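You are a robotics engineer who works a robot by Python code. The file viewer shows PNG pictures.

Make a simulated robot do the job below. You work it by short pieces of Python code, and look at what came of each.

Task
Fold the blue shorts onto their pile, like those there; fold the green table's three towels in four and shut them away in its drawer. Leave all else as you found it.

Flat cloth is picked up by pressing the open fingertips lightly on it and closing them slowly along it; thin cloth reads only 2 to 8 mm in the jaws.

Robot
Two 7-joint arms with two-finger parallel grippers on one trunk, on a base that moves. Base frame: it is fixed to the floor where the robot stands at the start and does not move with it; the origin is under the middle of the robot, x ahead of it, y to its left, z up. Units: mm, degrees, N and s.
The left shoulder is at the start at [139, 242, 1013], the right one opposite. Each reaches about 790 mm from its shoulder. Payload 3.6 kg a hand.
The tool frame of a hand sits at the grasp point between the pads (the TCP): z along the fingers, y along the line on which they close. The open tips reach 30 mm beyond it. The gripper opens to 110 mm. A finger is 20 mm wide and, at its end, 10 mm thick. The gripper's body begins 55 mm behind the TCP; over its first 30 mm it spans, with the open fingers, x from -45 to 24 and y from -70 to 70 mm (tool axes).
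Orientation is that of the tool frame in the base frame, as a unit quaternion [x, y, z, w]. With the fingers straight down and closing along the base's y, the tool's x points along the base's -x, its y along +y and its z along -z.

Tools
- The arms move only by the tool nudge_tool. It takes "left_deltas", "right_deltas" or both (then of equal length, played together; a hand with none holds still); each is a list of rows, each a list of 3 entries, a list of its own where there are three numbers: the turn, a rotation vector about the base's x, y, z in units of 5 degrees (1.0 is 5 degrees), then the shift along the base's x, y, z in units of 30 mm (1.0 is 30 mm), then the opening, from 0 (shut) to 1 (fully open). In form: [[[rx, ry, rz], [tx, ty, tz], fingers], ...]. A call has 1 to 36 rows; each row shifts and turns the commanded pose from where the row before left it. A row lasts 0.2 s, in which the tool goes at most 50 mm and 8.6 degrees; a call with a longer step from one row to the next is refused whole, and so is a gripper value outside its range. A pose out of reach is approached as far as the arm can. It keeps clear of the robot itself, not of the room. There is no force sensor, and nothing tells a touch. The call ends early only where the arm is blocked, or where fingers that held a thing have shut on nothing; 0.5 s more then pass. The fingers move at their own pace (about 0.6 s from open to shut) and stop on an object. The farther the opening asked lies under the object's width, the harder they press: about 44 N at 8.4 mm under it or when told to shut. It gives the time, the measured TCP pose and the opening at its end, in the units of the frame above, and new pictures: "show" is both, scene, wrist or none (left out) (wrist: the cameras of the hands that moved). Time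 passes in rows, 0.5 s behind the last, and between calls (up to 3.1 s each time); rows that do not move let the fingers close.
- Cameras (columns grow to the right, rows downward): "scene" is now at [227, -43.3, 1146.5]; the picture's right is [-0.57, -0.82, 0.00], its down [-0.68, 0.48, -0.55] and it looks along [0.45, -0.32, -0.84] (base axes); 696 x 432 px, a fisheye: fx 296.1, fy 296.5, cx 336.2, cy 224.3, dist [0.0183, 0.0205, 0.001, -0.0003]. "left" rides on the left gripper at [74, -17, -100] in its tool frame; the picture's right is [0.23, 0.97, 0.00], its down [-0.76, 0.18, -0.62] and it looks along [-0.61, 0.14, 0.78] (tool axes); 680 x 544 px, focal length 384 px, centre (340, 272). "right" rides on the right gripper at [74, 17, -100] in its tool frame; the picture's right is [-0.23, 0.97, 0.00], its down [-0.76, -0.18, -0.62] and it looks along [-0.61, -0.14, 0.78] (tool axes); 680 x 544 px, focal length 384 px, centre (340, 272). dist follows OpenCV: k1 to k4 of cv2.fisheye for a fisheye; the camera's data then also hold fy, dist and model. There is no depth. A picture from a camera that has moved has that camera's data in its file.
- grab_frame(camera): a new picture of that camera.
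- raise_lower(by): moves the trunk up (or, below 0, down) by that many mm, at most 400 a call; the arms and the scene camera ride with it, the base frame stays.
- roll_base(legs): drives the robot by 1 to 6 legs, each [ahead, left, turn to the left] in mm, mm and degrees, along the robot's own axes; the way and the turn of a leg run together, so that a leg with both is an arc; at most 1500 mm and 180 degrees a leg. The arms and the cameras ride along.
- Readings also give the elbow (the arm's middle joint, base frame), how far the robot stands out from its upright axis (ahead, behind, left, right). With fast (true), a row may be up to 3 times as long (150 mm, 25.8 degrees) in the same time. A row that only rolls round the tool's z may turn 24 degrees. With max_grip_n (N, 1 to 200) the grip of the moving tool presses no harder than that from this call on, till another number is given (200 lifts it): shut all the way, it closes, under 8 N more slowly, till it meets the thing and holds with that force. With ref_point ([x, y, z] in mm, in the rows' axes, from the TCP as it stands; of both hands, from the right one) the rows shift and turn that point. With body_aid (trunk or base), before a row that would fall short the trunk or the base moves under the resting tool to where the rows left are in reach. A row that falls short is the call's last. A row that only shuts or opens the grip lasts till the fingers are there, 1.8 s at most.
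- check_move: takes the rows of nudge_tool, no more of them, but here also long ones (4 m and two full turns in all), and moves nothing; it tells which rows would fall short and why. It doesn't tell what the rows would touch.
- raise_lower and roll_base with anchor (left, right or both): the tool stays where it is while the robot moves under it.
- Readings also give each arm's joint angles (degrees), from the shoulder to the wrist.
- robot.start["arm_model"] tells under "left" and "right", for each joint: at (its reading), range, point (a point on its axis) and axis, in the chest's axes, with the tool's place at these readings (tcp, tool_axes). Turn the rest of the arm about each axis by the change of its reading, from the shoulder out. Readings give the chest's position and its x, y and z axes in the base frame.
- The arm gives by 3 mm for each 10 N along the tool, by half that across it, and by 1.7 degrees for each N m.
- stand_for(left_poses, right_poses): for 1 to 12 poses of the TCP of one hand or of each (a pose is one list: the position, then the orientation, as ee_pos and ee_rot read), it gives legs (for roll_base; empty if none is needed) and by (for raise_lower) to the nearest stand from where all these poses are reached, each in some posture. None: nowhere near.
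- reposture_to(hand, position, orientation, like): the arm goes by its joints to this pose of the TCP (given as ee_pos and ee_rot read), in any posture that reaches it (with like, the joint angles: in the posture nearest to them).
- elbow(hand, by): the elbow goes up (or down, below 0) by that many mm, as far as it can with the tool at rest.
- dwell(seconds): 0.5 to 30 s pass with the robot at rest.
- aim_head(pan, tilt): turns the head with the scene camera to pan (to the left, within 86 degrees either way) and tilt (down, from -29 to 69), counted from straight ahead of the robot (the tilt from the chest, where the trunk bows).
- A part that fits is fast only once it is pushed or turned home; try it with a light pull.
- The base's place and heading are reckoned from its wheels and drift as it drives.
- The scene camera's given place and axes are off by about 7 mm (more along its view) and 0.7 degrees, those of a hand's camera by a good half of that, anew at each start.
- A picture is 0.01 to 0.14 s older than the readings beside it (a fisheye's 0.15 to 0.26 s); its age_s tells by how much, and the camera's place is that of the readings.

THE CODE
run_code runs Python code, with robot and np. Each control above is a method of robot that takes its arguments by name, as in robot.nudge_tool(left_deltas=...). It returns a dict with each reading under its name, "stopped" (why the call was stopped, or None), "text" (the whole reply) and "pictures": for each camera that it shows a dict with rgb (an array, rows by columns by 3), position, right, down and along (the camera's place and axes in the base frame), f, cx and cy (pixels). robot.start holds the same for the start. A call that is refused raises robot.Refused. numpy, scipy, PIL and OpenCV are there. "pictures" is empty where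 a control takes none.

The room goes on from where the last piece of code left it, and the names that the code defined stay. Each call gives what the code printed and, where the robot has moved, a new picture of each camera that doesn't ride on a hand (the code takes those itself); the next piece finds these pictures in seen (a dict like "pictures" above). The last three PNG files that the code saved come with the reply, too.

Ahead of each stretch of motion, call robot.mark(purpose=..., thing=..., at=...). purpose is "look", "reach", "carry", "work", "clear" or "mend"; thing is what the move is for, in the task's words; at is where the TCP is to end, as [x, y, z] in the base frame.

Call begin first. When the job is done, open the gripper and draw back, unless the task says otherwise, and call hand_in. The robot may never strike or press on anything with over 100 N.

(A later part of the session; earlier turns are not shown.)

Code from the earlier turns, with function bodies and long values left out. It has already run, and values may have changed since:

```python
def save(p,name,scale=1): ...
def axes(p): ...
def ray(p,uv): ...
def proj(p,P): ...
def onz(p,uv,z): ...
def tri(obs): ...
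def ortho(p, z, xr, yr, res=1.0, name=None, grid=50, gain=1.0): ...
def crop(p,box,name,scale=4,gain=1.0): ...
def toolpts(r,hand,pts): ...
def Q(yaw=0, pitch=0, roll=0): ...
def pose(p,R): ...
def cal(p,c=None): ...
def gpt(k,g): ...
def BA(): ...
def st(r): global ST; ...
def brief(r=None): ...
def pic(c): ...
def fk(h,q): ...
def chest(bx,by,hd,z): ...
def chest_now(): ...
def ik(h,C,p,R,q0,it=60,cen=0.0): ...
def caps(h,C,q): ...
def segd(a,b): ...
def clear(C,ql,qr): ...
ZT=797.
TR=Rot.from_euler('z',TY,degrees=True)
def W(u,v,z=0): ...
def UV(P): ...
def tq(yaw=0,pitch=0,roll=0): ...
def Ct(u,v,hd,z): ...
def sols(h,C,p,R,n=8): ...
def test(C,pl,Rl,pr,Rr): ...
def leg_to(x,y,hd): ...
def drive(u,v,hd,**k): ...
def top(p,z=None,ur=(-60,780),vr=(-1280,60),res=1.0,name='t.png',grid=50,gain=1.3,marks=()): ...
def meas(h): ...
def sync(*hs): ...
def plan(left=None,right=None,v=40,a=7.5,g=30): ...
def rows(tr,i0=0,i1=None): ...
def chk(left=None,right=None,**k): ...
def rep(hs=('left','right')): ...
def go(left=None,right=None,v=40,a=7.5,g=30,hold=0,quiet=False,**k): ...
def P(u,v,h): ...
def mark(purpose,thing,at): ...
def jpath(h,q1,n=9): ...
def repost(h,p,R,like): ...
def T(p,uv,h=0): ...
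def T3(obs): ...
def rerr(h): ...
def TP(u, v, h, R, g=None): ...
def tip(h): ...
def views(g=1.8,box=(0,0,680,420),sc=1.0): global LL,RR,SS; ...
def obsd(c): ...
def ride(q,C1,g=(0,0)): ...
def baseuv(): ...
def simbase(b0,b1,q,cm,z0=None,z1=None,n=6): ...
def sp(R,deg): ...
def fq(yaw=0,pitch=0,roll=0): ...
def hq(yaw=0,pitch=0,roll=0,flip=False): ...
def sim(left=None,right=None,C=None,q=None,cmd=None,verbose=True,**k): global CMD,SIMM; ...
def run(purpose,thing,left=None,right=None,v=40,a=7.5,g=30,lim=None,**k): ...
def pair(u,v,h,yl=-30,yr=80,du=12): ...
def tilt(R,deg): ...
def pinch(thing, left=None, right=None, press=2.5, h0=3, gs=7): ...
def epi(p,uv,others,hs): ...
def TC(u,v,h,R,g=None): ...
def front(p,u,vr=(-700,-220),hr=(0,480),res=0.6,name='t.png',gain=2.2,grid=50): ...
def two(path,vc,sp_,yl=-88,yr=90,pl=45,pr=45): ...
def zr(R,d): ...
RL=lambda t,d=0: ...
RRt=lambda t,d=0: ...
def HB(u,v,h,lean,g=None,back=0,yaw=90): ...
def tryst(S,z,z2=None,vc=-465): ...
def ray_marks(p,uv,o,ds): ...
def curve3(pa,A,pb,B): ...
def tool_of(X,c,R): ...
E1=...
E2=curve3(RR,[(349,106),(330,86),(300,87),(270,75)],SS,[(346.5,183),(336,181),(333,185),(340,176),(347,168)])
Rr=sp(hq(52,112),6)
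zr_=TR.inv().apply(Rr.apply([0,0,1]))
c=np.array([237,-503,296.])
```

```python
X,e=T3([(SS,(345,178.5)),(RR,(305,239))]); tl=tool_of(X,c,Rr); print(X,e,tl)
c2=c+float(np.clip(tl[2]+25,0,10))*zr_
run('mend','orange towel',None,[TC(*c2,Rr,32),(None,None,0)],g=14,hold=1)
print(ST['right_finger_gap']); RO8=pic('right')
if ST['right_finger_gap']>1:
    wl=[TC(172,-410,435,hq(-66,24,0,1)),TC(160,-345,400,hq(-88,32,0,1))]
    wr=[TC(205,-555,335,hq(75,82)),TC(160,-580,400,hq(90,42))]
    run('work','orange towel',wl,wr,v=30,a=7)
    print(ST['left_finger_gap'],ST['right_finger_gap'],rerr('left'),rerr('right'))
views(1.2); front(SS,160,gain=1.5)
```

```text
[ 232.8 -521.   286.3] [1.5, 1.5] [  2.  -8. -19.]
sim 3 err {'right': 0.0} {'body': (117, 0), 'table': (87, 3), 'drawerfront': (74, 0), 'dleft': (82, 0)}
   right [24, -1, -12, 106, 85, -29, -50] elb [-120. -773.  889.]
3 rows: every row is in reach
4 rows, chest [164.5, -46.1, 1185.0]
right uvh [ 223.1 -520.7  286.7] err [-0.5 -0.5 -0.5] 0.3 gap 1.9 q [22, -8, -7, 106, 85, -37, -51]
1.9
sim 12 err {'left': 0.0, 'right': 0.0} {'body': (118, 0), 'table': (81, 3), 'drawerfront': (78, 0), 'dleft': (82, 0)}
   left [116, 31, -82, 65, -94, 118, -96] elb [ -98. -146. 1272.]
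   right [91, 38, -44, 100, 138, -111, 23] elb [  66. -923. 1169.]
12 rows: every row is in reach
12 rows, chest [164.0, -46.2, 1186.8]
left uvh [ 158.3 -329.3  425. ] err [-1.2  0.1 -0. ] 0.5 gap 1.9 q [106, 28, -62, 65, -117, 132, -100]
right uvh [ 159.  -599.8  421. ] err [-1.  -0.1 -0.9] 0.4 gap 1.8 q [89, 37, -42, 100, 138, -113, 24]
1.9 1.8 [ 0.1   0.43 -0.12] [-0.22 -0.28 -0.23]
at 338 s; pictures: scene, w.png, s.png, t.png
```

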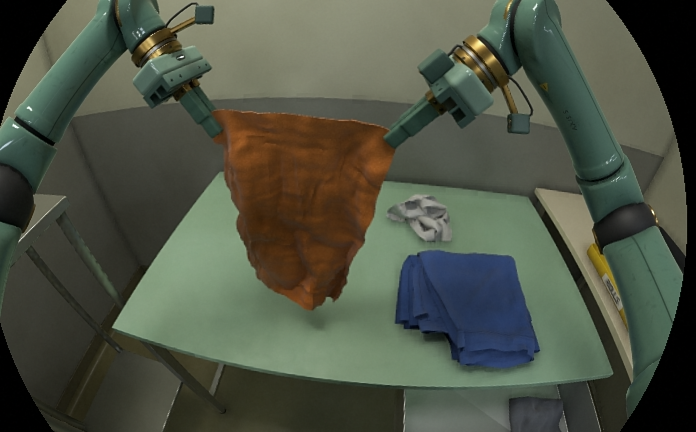

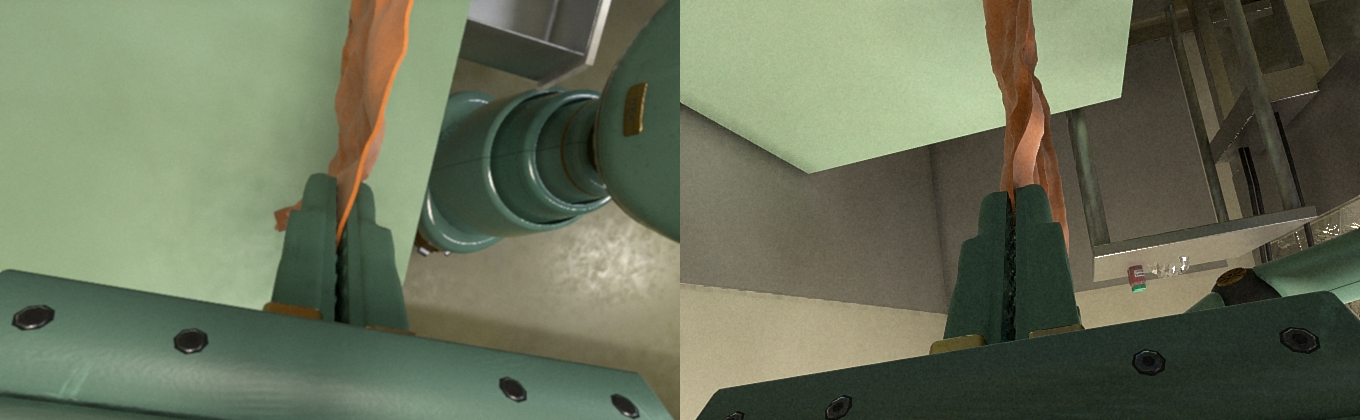

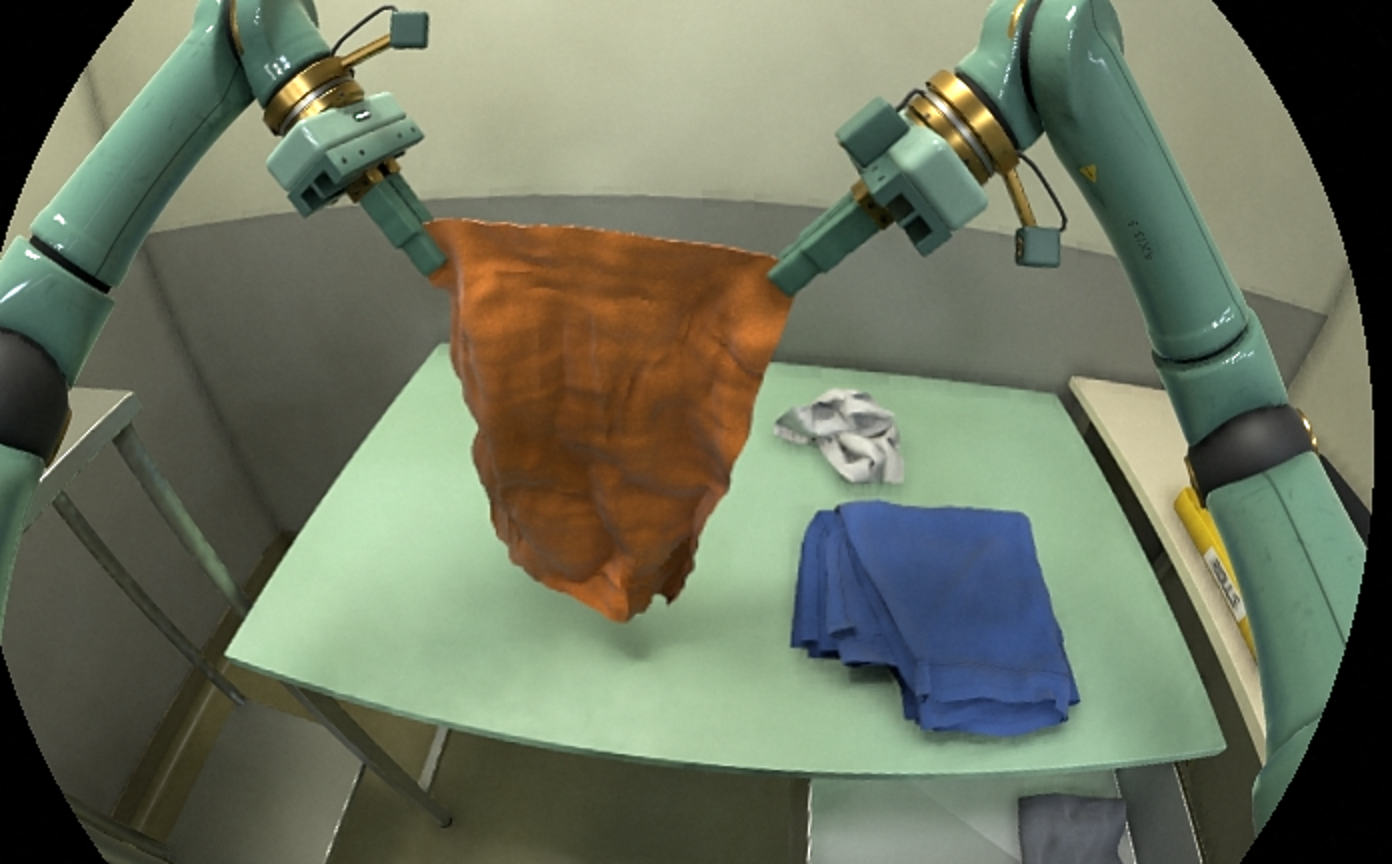

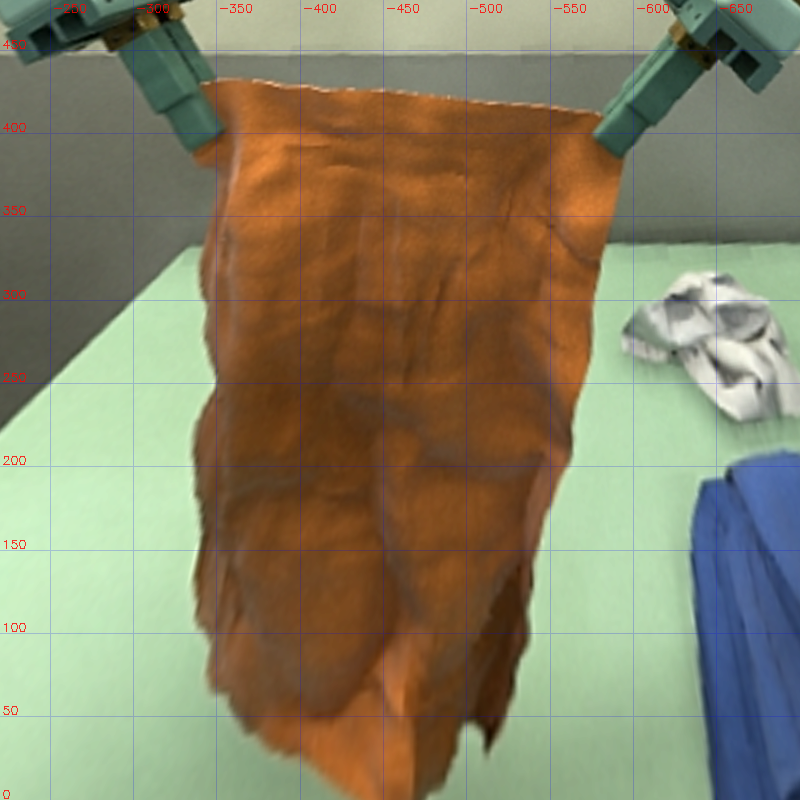

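```python
views(1.2); crop(SS,(205,95,410,325),'c1.png',4.5,1.7); crop(LL,(250,0,450,260),'c2.png',4,1.2); crop(RR,(270,0,420,260),'c3.png',4,1.8)
for h in(70,100,150,200): print(h,T(LL,[(276,212),(280,231),(380,140)],h).tolist(),T(SS,[(258,279),(240,238),(312,310),(335,301)],h).tolist())
```

```text
70 [[192.8, -340.5], [183.4, -319.3], [89.0, -453.8]] [[164.1, -349.2], [278.5, -263.6], [107.5, -476.1], [134.6, -516.5]]
100 [[191.5, -340.1], [182.8, -320.2], [94.3, -446.3]] [[141.7, -362.4], [249.0, -282.1], [88.7, -481.3], [114.1, -519.2]]
150 [[189.4, -339.5], [181.7, -321.8], [103.2, -433.7]] [[104.5, -384.3], [199.8, -313.0], [57.3, -490.0], [79.9, -523.7]]
200 [[187.4, -338.9], [180.6, -323.5], [112.0, -421.2]] [[67.2, -406.3], [150.6, -343.9], [25.9, -498.7], [45.7, -528.2]]
at 339 s; pictures: c1.png, c2.png, c3.png
```

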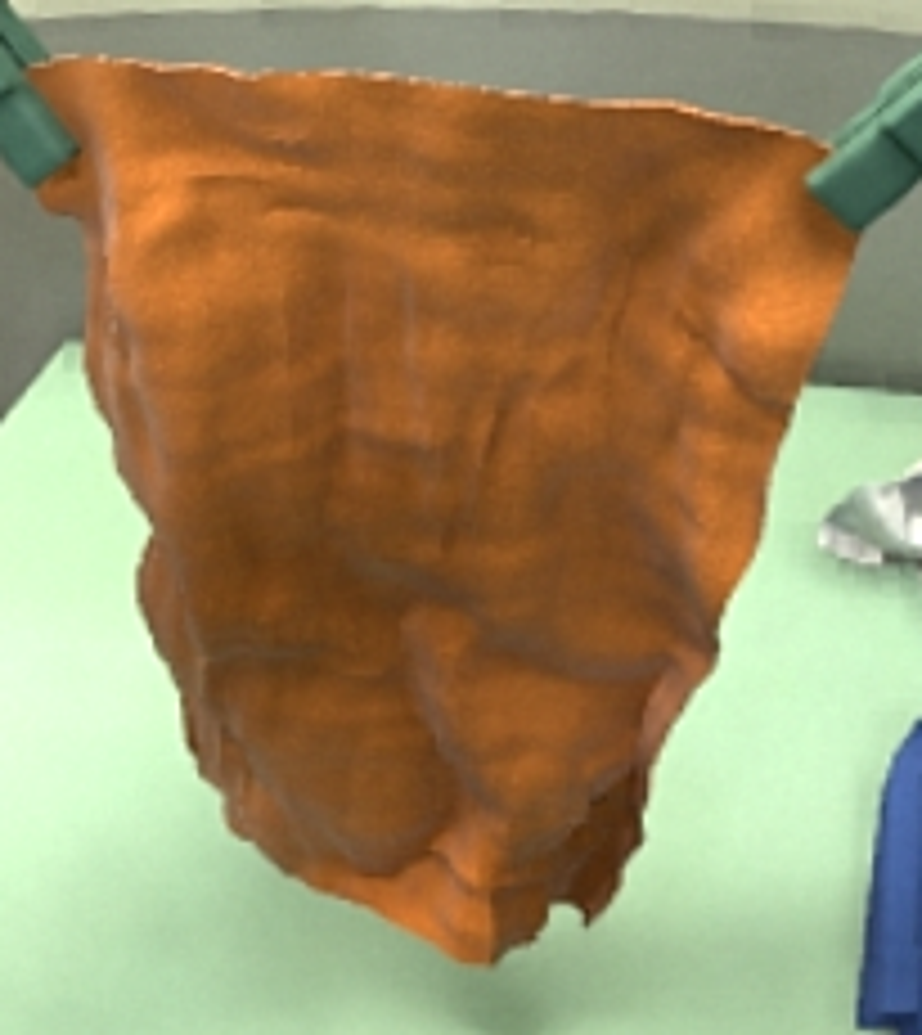

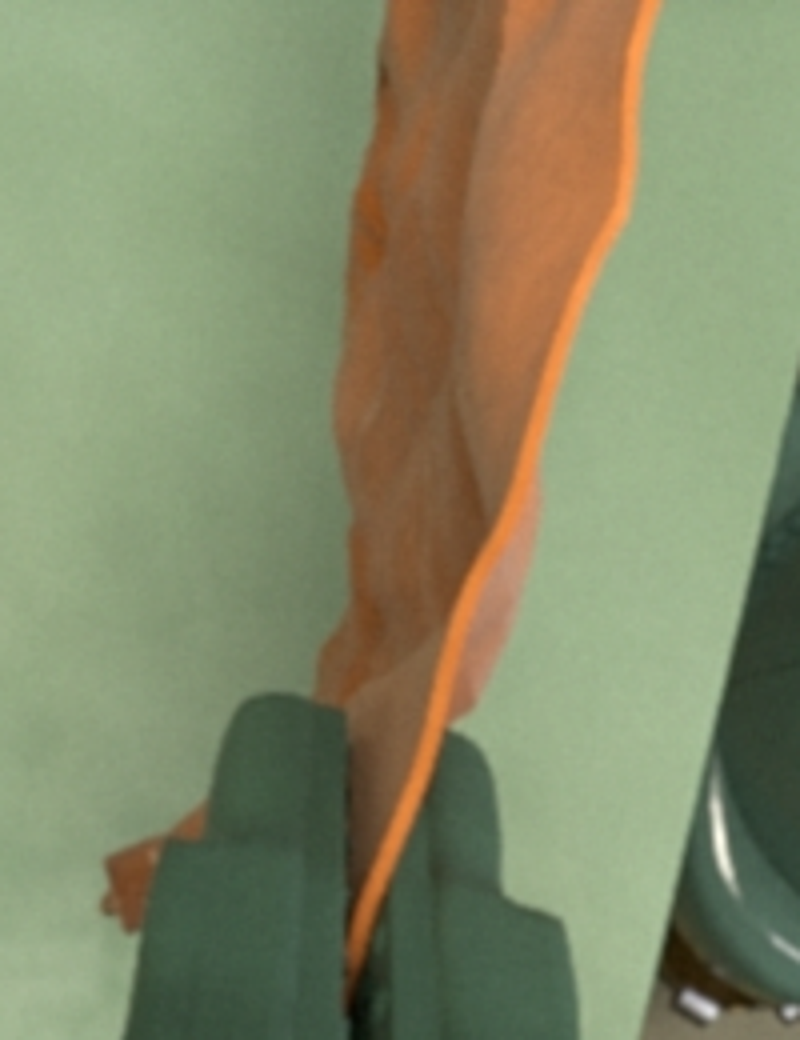

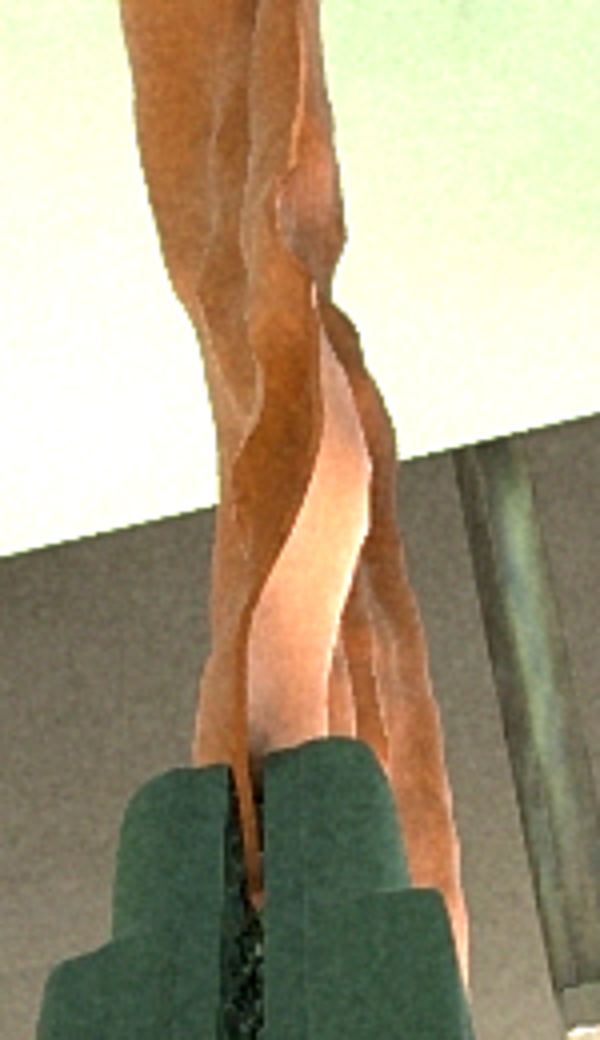

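```python
def two2(path,vc=-465,s_=233,dl=-15,pl=33,pr=42):
    wl=[];wr=[]
    for u,h,t in path:
        c_,n_=np.cos(np.radians(t)),np.sin(np.radians(t))
        wl.append(TC(u-dl*n_,vc+s_/2,h+dl*c_,tilt(hq(-88,pl,0,1),t))); wr.append(TC(u,vc-s_/2,h,tilt(hq(90,pr),t)))
    return wl,wr
pa=[(50,395,0),(-38,365,-4),(-42,295,-4),(40,290,0),(140,262,5),(235,210,15),(315,178,28)]
wl,wr=two2(pa); sim(wl,wr,v=30); chk(wl,wr,v=30)
wl,wr=two2(pa+[(250,160,30),(170,100,33),(110,30,35)]); sim(wl,wr,v=30)
```

```text
sim 22 err {'left': 0.0, 'right': 31.4} {'body': (68, 7), 'stand': (36, 9)}
   left [85, 19, -69, 46, -100, 72, -113] elb [ -56. -199. 1121.]
   right [64, 36, -48, 87, 92, -69, -35] elb [  34. -922. 1051.]
22 rows: right hand would fall short: row 8, 9 (row 8: joint 4 at its end (1 is at the shoulder); short by 7.0 mm and 0.0 degrees; another posture of the arm reaches the last pose; with body_aid the robot looks for a place from which the rows are in reach)
sim 31 err {'left': 0.0, 'right': 31.4} {'body': (68, 7), 'stand': (36, 9), 'table': (18, 31), 'dleft': (66, 31)}
   left [54, 52, -74, 103, -115, 36, -79] elb [-225.  -78. 1041.]
   right [24, 46, -50, 123, 39, -50, -15] elb [-102. -993.  963.]
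at 339 s; pictures: scene
```

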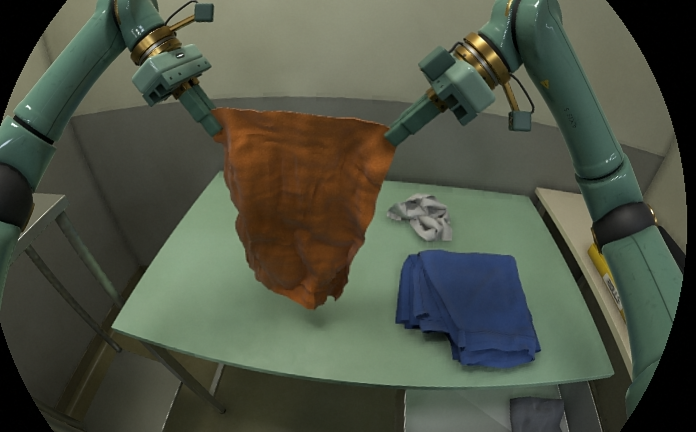

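```python
pa=[(55,395,-5),(-30,368,-12),(-35,295,-13),(45,285,-3),(140,258,5),(235,210,15),(315,178,28)]
wl,wr=two2(pa); run('work','orange towel',wl,wr,v=[30,24,20,24,28,28,26])
views(1.3); top(SS,ZT+8,(-20,420),(-700,-230),0.5,'t.png',gain=1.3); print(tip('left'),tip('right'))
```

```text
sim 25 err {'left': 0.0, 'right': 0.0} {'body': (75, 11), 'stand': (45, 11)}
   left [85, 19, -71, 46, -98, 71, -112] elb [ -56. -198. 1124.]
   right [61, 34, -42, 87, 90, -74, -35] elb [  31. -912. 1037.]
25 rows: every row is in reach
25 rows, chest [164.4, -46.3, 1185.0]
left uvh [ 308.6 -333.   185.7] err [-1.3 -0.6 -0.6] 0.2 gap 1.9 q [78, 16, -51, 47, -120, 81, -114]
right uvh [ 303.4 -599.5  196.4] err [-1.3  1.7 -1. ] 0.4 gap 1.8 q [55, 27, -30, 88, 86, -84, -34]
[ 320.6 -349.   159.4] [ 313.7 -579.8  171.5]
at 346 s; pictures: scene, w.png, s.png, t.png
```

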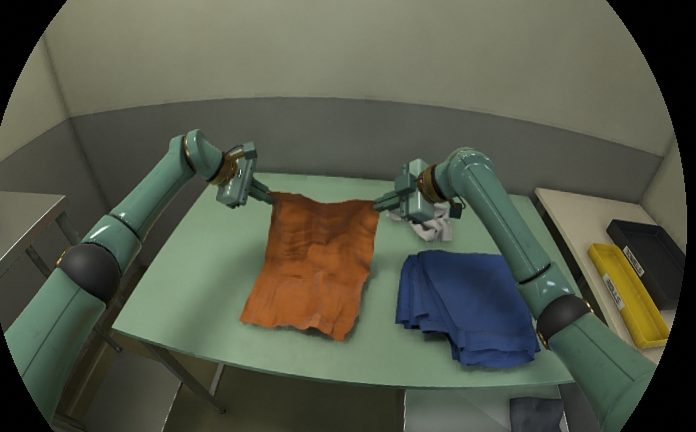

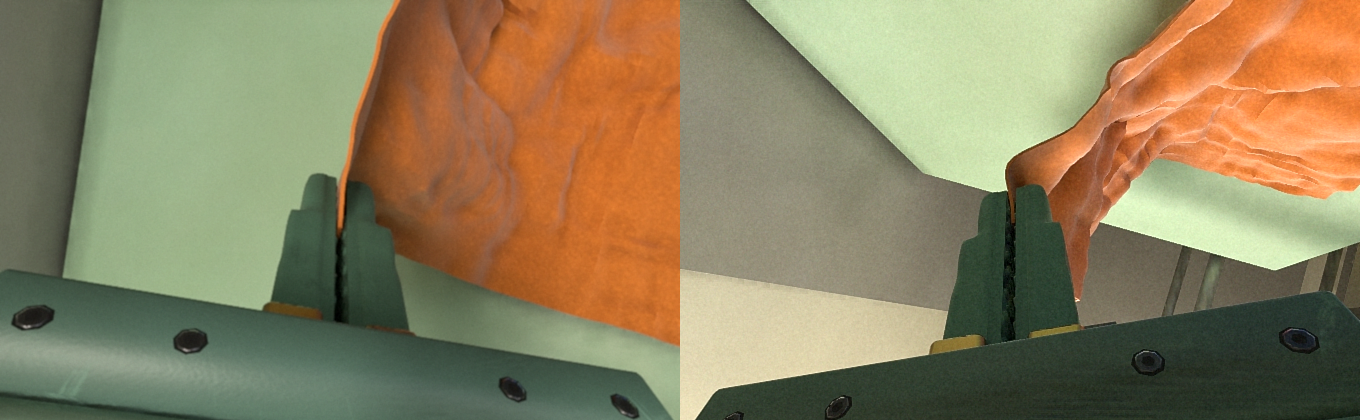

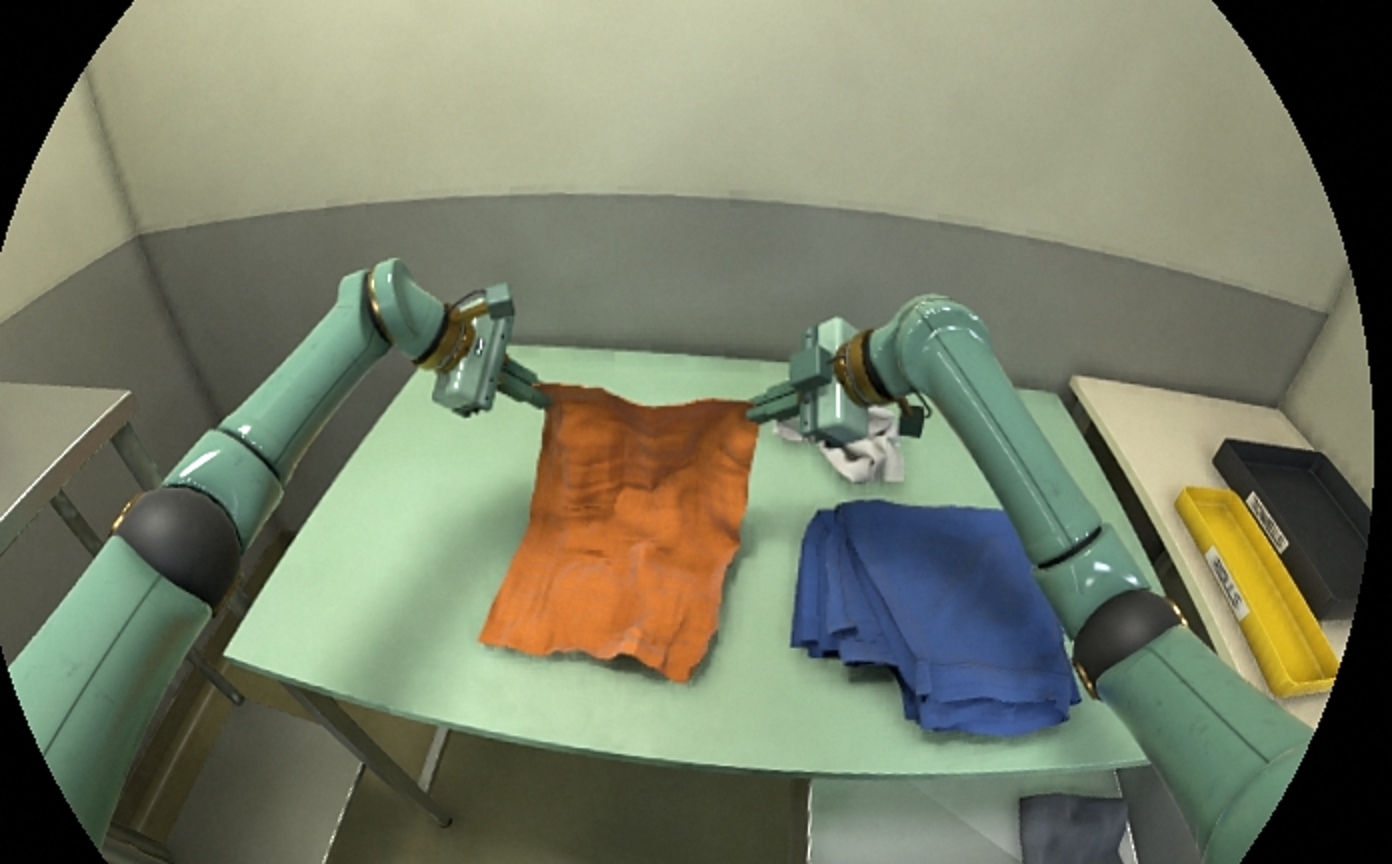

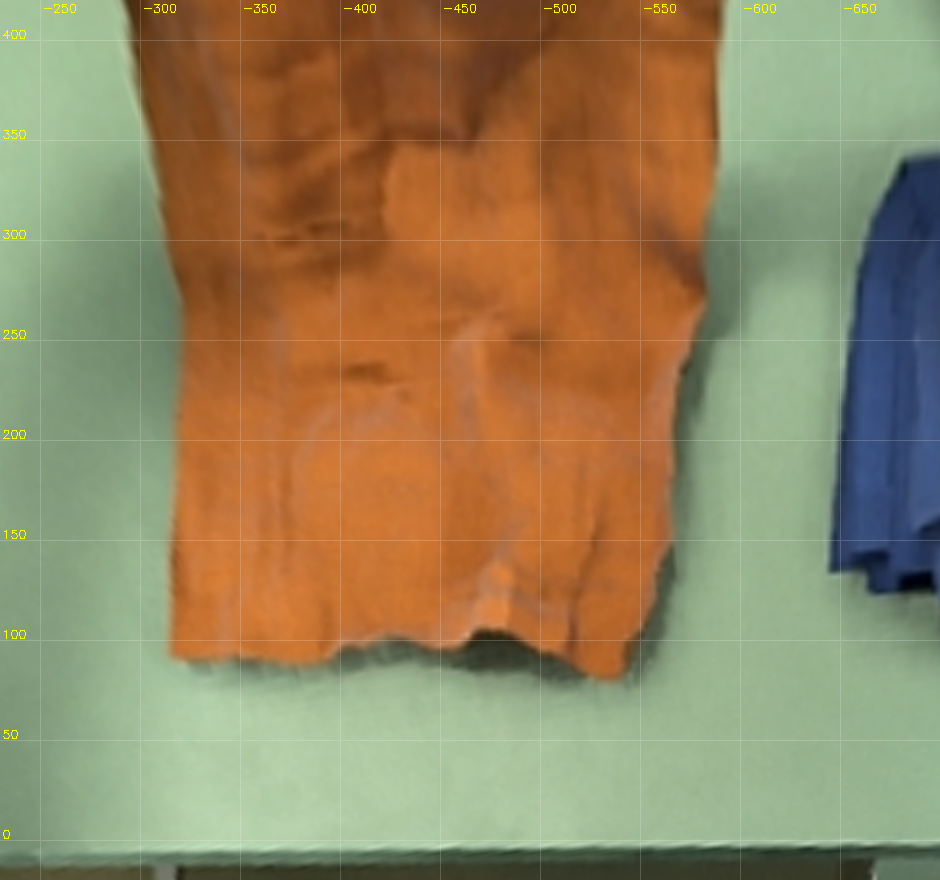

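```python
RLo=lambda t:tilt(hq(-88,33,0,1),t); RRo=lambda t:tilt(hq(90,40),t)
wl=[TC(270,-342,155,RLo(31)),TC(200,-334,112,RLo(35)),TC(145,-328,60,RLo(39)),TC(118,-326,30,RLo(40))]
wr=[TC(255,-576,166,RRo(31)),TC(180,-568,120,RRo(35)),TC(122,-562,62,RRo(39)),TC(93,-560,30,RRo(40))]
run('work','orange towel',wl,wr,v=[26,26,22,14])
views(1.3); top(SS,ZT+12,(-20,420),(-700,-230),0.5,'t.png',gain=1.3); print(tip('left'),tip('right'),UV(np.array(ST['left_elbow'])))
```

```text
sim 13 err {'left': 0.0, 'right': 0.0} {'stand': (55, 13), 'table': (23, 13), 'drawerfront': (80, 13), 'dleft': (68, 13)}
   left [41, 53, -56, 105, -116, 40, -90] elb [-259.  -81. 1015.]
   right [10, 31, -37, 126, 34, -61, -26] elb [-166. -943.  906.]
13 rows: every row is in reach
13 rows, chest [164.0, -46.4, 1185.1]
left uvh [ 100.6 -310.4   48.7] err [-1.1 -0.4  0.1] 0.4 gap 1.9 q [29, 46, -38, 105, -124, 53, -99]
right uvh [  77.7 -578.6   46.6] err [-0.8  0.4 -0.7] 0.2 gap 1.8 q [9, 30, -36, 126, 34, -61, -28]
[ 116.8 -326.4   25.9] [  92.2 -559.6   24.7] [-275.62792721 -108.07981192  975.        ]
at 349 s; pictures: scene, w.png, s.png, t.png
```

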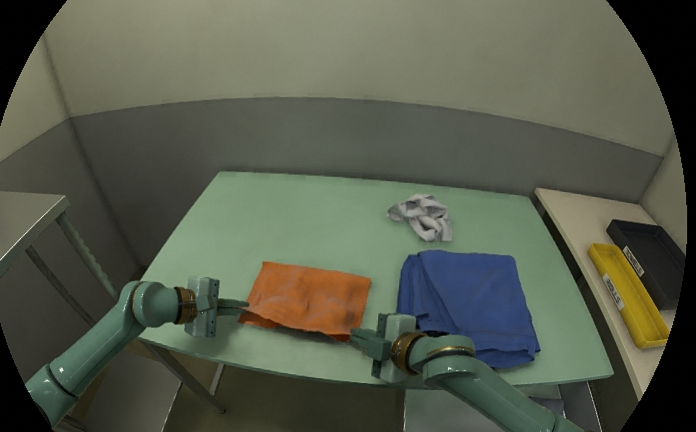

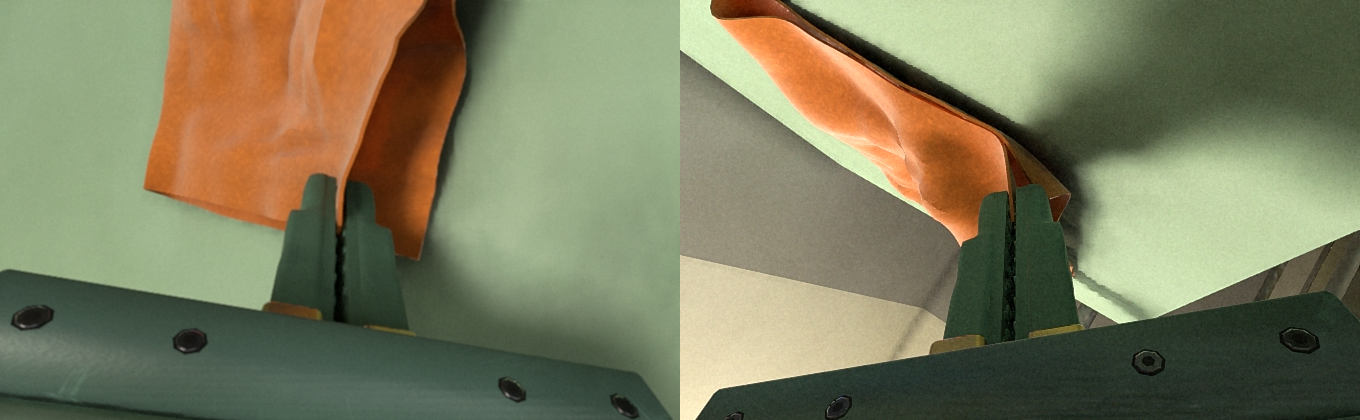

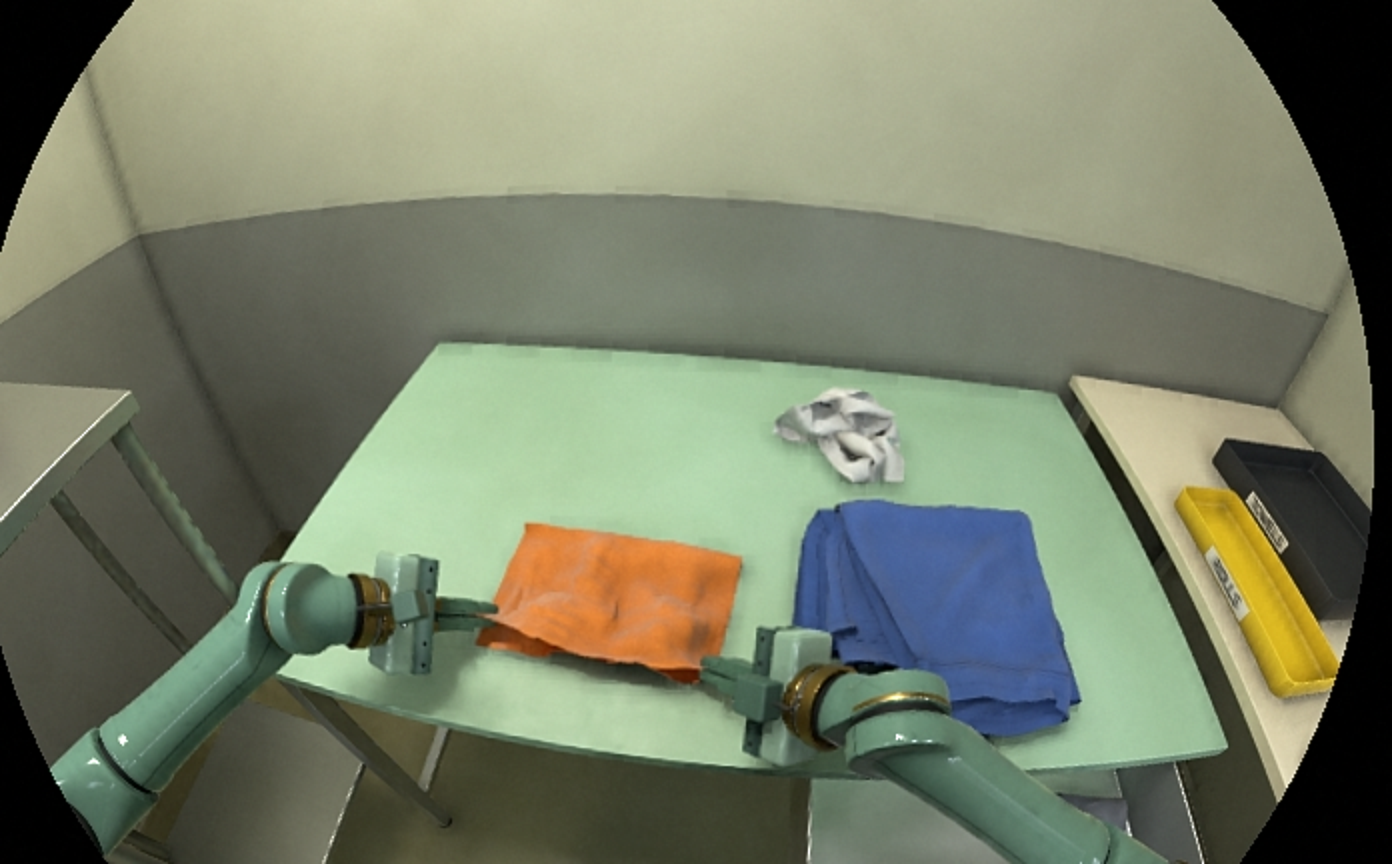

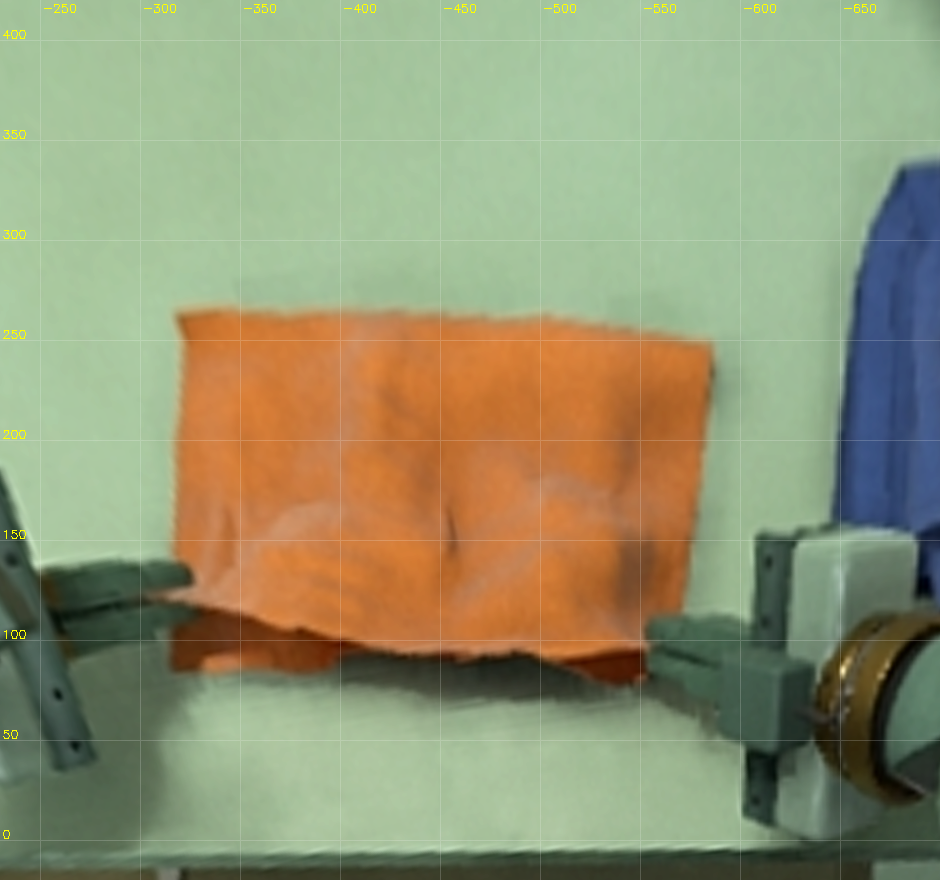

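```python
relL=[TC(111,-326,29,RLo(40),20),TC(88,-296,42,RLo(40),24)]; relR=[TC(90,-560,29,RRo(40),20),TC(68,-586,50,RRo(38),24)]
wlA=relL+[TC(75,-290,110,RLo(25),34),TC(90,-270,190,RLo(12),44)]
wrA=relR+[TC(95,-560,115,zr(RRo(15),-30),34),TC(172,-450,70,hq(-3,0),44)]
qA=sim(wlA,wrA); 
def place_try(S,z,h,path,q,cm):
    q,C=simbase(baseuv(),S,q,{},None,z); cm=ride(q,C); print(S,z,h,[(UV(cm[k][0])-[0,0,ZT]).round().tolist() for k in cm])
    q=sim(path if h=='left' else None,path if h=='right' else None,C=C,q=q,cmd=cm); return q
qA2=sim(wlA,wrA+[TC(172,-450,8,hq(-3,0)),TC(160,-460,190,hq(-3,0)),TC(0,-600,200,hq(0,0,5))])
pr=[TC(-98,-730,150,hq(0,0,15)),TC(-97,-722,22,hq(0,0,24)),TC(-90,-800,-45,hq(0,0,33)),TC(-82,-875,-106,hq(0,0,40)),TC(-80,-825,-110,hq(0,0,40))]
for S,z in(((-349,-585,12.5),1185),((-349,-585,12.5),1290),((-400,-620,0),1185),((-410,-700,0),1185),((-380,-585,-10),1185)):
    place_try(S,z,'right',pr,qA2,None)
```

```text
sim 18 err {'left': 0.0, 'right': 0.2} {'body': (75, 13), 'stand': (27, 13), 'table': (23, 0), 'drawerfront': (60, 6), 'dleft': (67, 1)}
   left [68, 57, -52, 102, -107, 94, -94] elb [-218.  -55. 1103.]
   right [56, -19, -25, 62, 66, -147, 108] elb [ -25. -646. 1005.]
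sim 29 err {'left': 0.0, 'right': 0.3} {'arms': (115, 16), 'body': (68, 29), 'stand': (26, 29), 'table': (23, 0), 'drawerfront': (60, 5), 'dleft': (67, 1)}
   left [73, 59, -59, 102, -103, 90, -93] elb [-219.  -51. 1116.]
   right [100, 35, -84, 132, 128, -109, 146] elb [  75. -898. 1193.]
 base ([], (242, 68), {'stand': 23, 'bench': 401, 'table': 224, 'cab': 201, 'trays': 388, 'drawerfront': 295, 'dleft': 234, 'dright': 431, 'dfloor': 359}) ([], (242, 68), {'stand': 23, 'bench': 401, 'table': 224, 'cab': 201, 'trays': 388, 'drawerfront': 295, 'dleft': 234, 'dright': 431, 'dfloor': 359})
(-349, -585, 12.5) 1185 right [[84.0, -251.0, 218.0], [-1.0, -600.0, 232.0]]
sim 15 err {'right': 187.7} {'body': (46, 1), 'stand': (23, 0), 'table': (32, 15), 'drawerfront': (7, 15), 'dleft': (56, 9), 'dright': (95, 14), 'dfloor': (35, 15)}
   right [18, 81, -80, 110, 144, -15, -27] elb [ -145. -1097.  1105.]
 base ([], (242, 68), {'stand': 68, 'bench': 465, 'table': 317, 'cab': 180, 'trays': 445, 'drawerfront': 356, 'dleft': 315, 'dright': 500, 'dfloor': 443}) ([], (242, 68), {'stand': 113, 'bench': 510, 'table': 380, 'cab': 166, 'trays': 487, 'drawerfront': 401, 'dleft': 371, 'dright': 546, 'dfloor': 499})
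(-349, -585, 12.5) 1290 right [[56.0, -257.0, 381.0], [-29.0, -606.0, 374.0]]
sim 17 err {'right': 73.8} {'body': (60, 1), 'stand': (113, 17), 'table': (32, 17), 'drawerfront': (7, 17), 'dleft': (52, 11), 'dright': (95, 16), 'dfloor': (35, 17)}
   right [45, 56, -129, 79, 26, 27, 85] elb [ -100. -1028.  1137.]
 base ([], (242, 68), {'stand': 65, 'bench': 357, 'table': 224, 'cab': 236, 'trays': 337, 'drawerfront': 267, 'dleft': 221, 'dright': 395, 'dfloor': 351}) ([], (242, 68), {'stand': 98, 'bench': 333, 'table': 224, 'cab': 262, 'trays': 309, 'drawerfront': 253, 'dleft': 222, 'dright': 382, 'dfloor': 351})
(-400, -620, 0) 1185 right [[95.0, -388.0, 218.0], [-63.0, -710.0, 232.0]]
sim 12 err {'right': 3.5} {'body': (57, 1), 'stand': (98, 0), 'bench': (111, 11), 'table': (32, 12), 'trays': (110, 11), 'drawerfront': (7, 12), 'dleft': (48, 6), 'dright': (94, 11), 'dfloor': (35, 12)}
   right [42, 62, -85, 102, 111, -35, 20] elb [ -234. -1125.  1042.]
 base ([], (242, 68), {'stand': 113, 'bench': 332, 'table': 224, 'cab': 254, 'trays': 308, 'drawerfront': 264, 'dleft': 223, 'dright': 381, 'dfloor': 351}) ([], (242, 68), {'stand': 178, 'bench': 303, 'table': 224, 'cab': 298, 'trays': 270, 'drawerfront': 249, 'dleft': 244, 'dright': 369, 'dfloor': 351})
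(-410, -700, 0) 1185 right [[85.0, -468.0, 218.0], [-73.0, -790.0, 232.0]]
sim 13 err {'right': 0.0} {'body': (57, 1), 'bench': (82, 12), 'table': (32, 13), 'trays': (69, 12), 'drawerfront': (7, 13), 'dleft': (52, 6), 'dright': (92, 12), 'dfloor': (35, 13)}
   right [44, 52, -87, 103, 91, -35, 44] elb [ -213. -1171.  1011.]
 base ([], (242, 68), {'stand': 68, 'bench': 348, 'table': 224, 'cab': 275, 'trays': 327, 'drawerfront': 270, 'dleft': 221, 'dright': 390, 'dfloor': 351}) ([], (242, 68), {'stand': 113, 'bench': 325, 'table': 224, 'cab': 315, 'trays': 299, 'drawerfront': 253, 'dleft': 226, 'dright': 378, 'dfloor': 351})
(-380, -585, -10) 1185 right [[148.0, -442.0, 218.0], [-64.0, -732.0, 232.0]]
sim 14 err {'right': 0.0} {'body': (60, 1), 'stand': (113, 14), 'bench': (119, 13), 'table': (32, 14), 'drawerfront': (7, 14), 'dleft': (53, 8), 'dright': (95, 13), 'dfloor': (35, 14)}
   right [40, 56, -77, 96, 113, -51, 19] elb [ -284. -1092.  1017.]
at 349 s; pictures: none, as the robot has not moved
```

```python
wlA=relL+[TC(85,-296,100,RLo(34),30),TC(110,-300,160,RLo(28),36)]
wrA=relR+[TC(95,-560,120,zr(RRo(15),-30),34),TC(170,-450,75,hq(-3,4),44)]
run('clear','orange towel',wlA,wrA,v=[10,18,32,32],g=[10,30,30,30])
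views(1.3); top(SS,ZT+12,(-20,420),(-700,-230),0.5,'t.png',gain=1.3); top(LL,ZT+12,(-20,420),(-700,-230),0.5,'s.png',gain=1.2); print(tip('left'),tip('right'),UV(np.array(ST['left_elbow'])))
```

```text
sim 20 err {'left': 0.0, 'right': 0.1} {'arms': (79, 20), 'body': (76, 16), 'stand': (30, 14), 'table': (22, 2), 'drawerfront': (61, 8), 'dleft': (67, 2)}
   left [56, 58, -48, 111, -112, 72, -88] elb [-238.  -58. 1072.]
   right [53, -20, -25, 68, 61, -148, 108] elb [ -37. -643.  994.]
20 rows: every row is in reach
20 rows, chest [164.2, -46.2, 1184.9]
left uvh [  96.6 -284.8  181.3] err [-1.3 -0.8 -0.3] 0.2 gap 37.0 q [49, 54, -38, 112, -118, 80, -91]
right uvh [ 167.1 -449.3  103.8] err [-0.8  0.6 -0.6] 0.5 gap 43.8 q [64, -6, -52, 68, 87, -136, 118]
[ 108.7 -300.8  155. ] [ 168.9 -449.4   73.8] [-238.66437601  -69.54520561 1046.1       ]
at 355 s; pictures: scene, w.png, t.png, s.png
```

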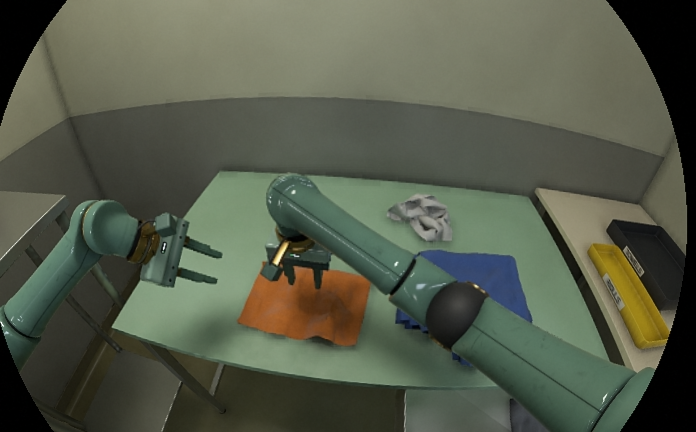

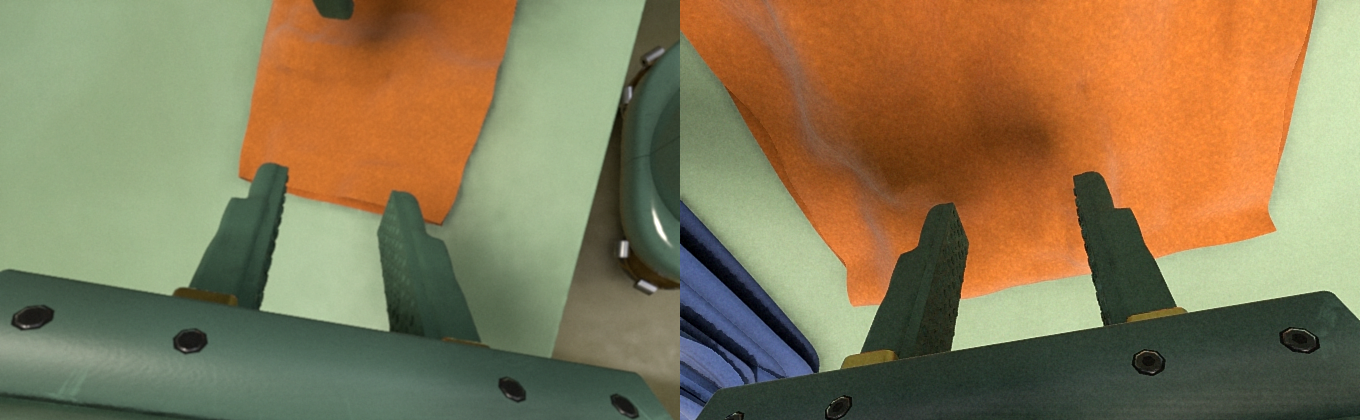

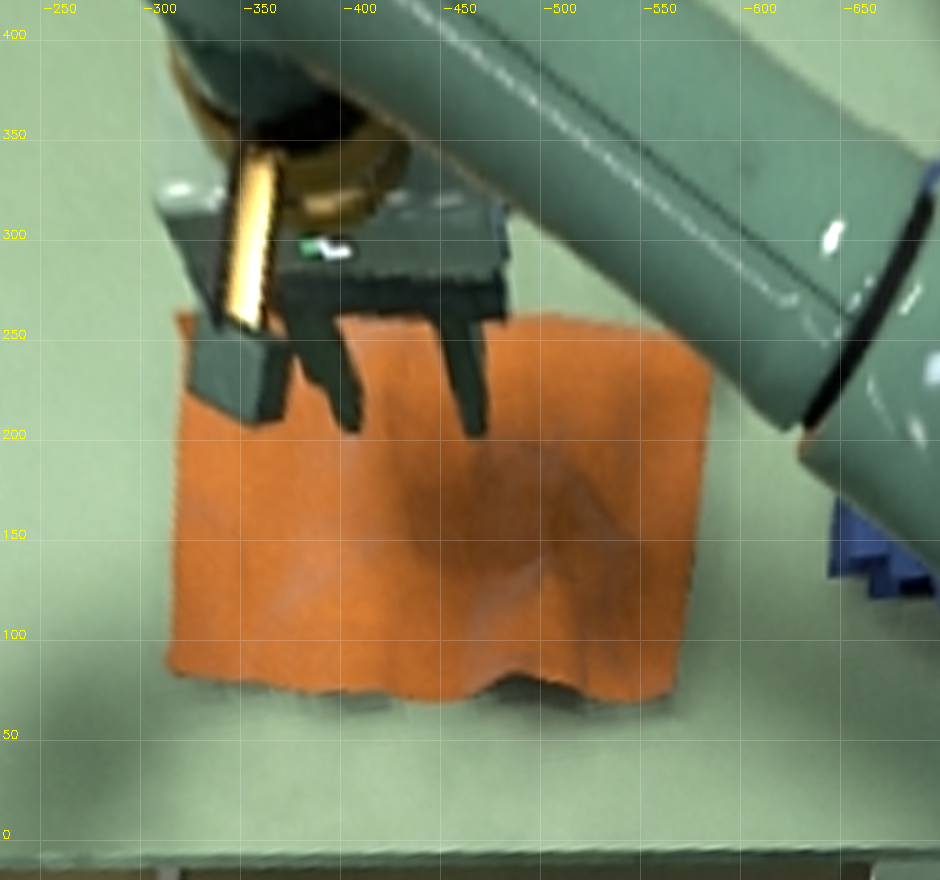

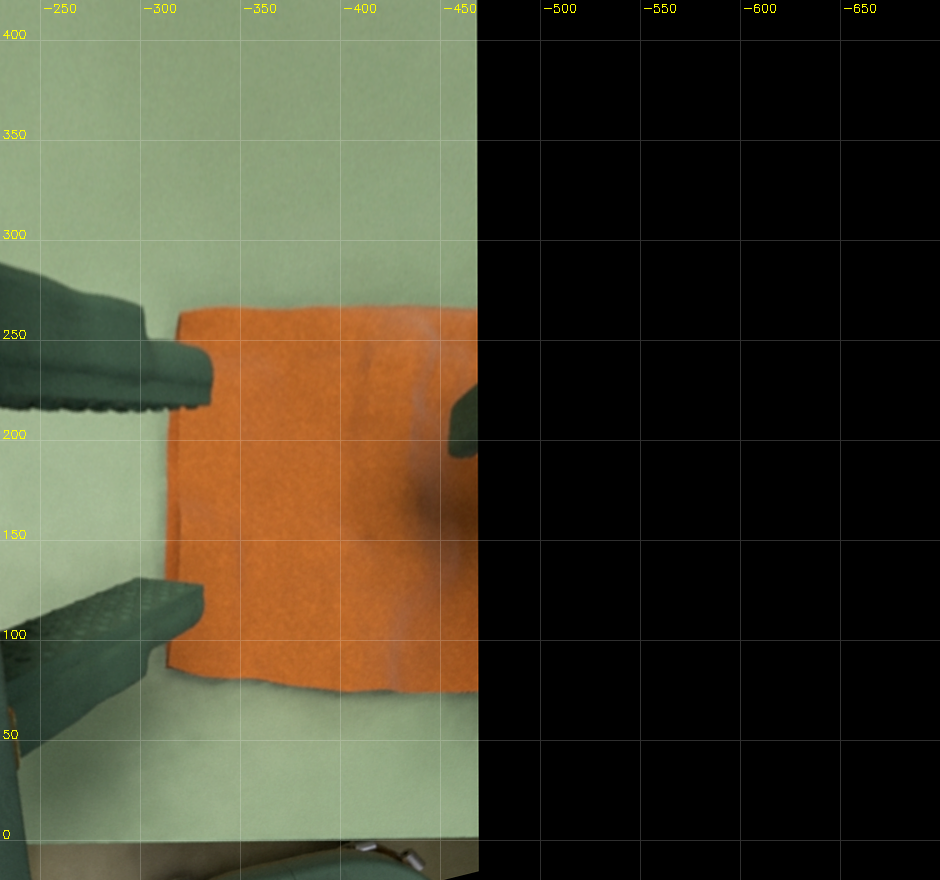

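```python
pinch('orange towel',right=(168,-447,hq(-4,0),44),h0=5)
print(ST['right_finger_gap'])
if ST['right_finger_gap']>4:
    run('work','orange towel',None,[TC(168,-447,45,hq(-4,0)),TC(160,-462,185,hq(-4,0))],v=[12,22])
views(1.3); crop(SS,(220,150,440,370),'s.png',4,1.4)
```

```text
sim 5 err {'right': 0.0} {'arms': (79, 0), 'stand': (43, 0), 'table': (67, 5)}
   right [66, -5, -64, 56, 85, -113, 106] elb [  25. -699. 1028.]
5 rows: every row is in reach
5 rows, chest [163.9, -46.0, 1185.0]
right uvh [ 167.2 -446.3   34.8] err [-0.8  0.7  0.3] 0.2 gap 43.8 q [61, -8, -53, 56, 77, -120, 104]
touch {'right': array([ 167.1, -446.2,    5.3])} {'right': array([0.12, 0.1 , 0.1 ])}
8 rows, chest [163.4, -46.2, 1185.0]
right uvh [ 168.  -445.6   35.4] err [-0.   1.4  3.1] 0.3 gap 3.5 q [61, -8, -52, 56, 77, -119, 104]
3.5
at 359 s; pictures: scene, w.png, s.png
```

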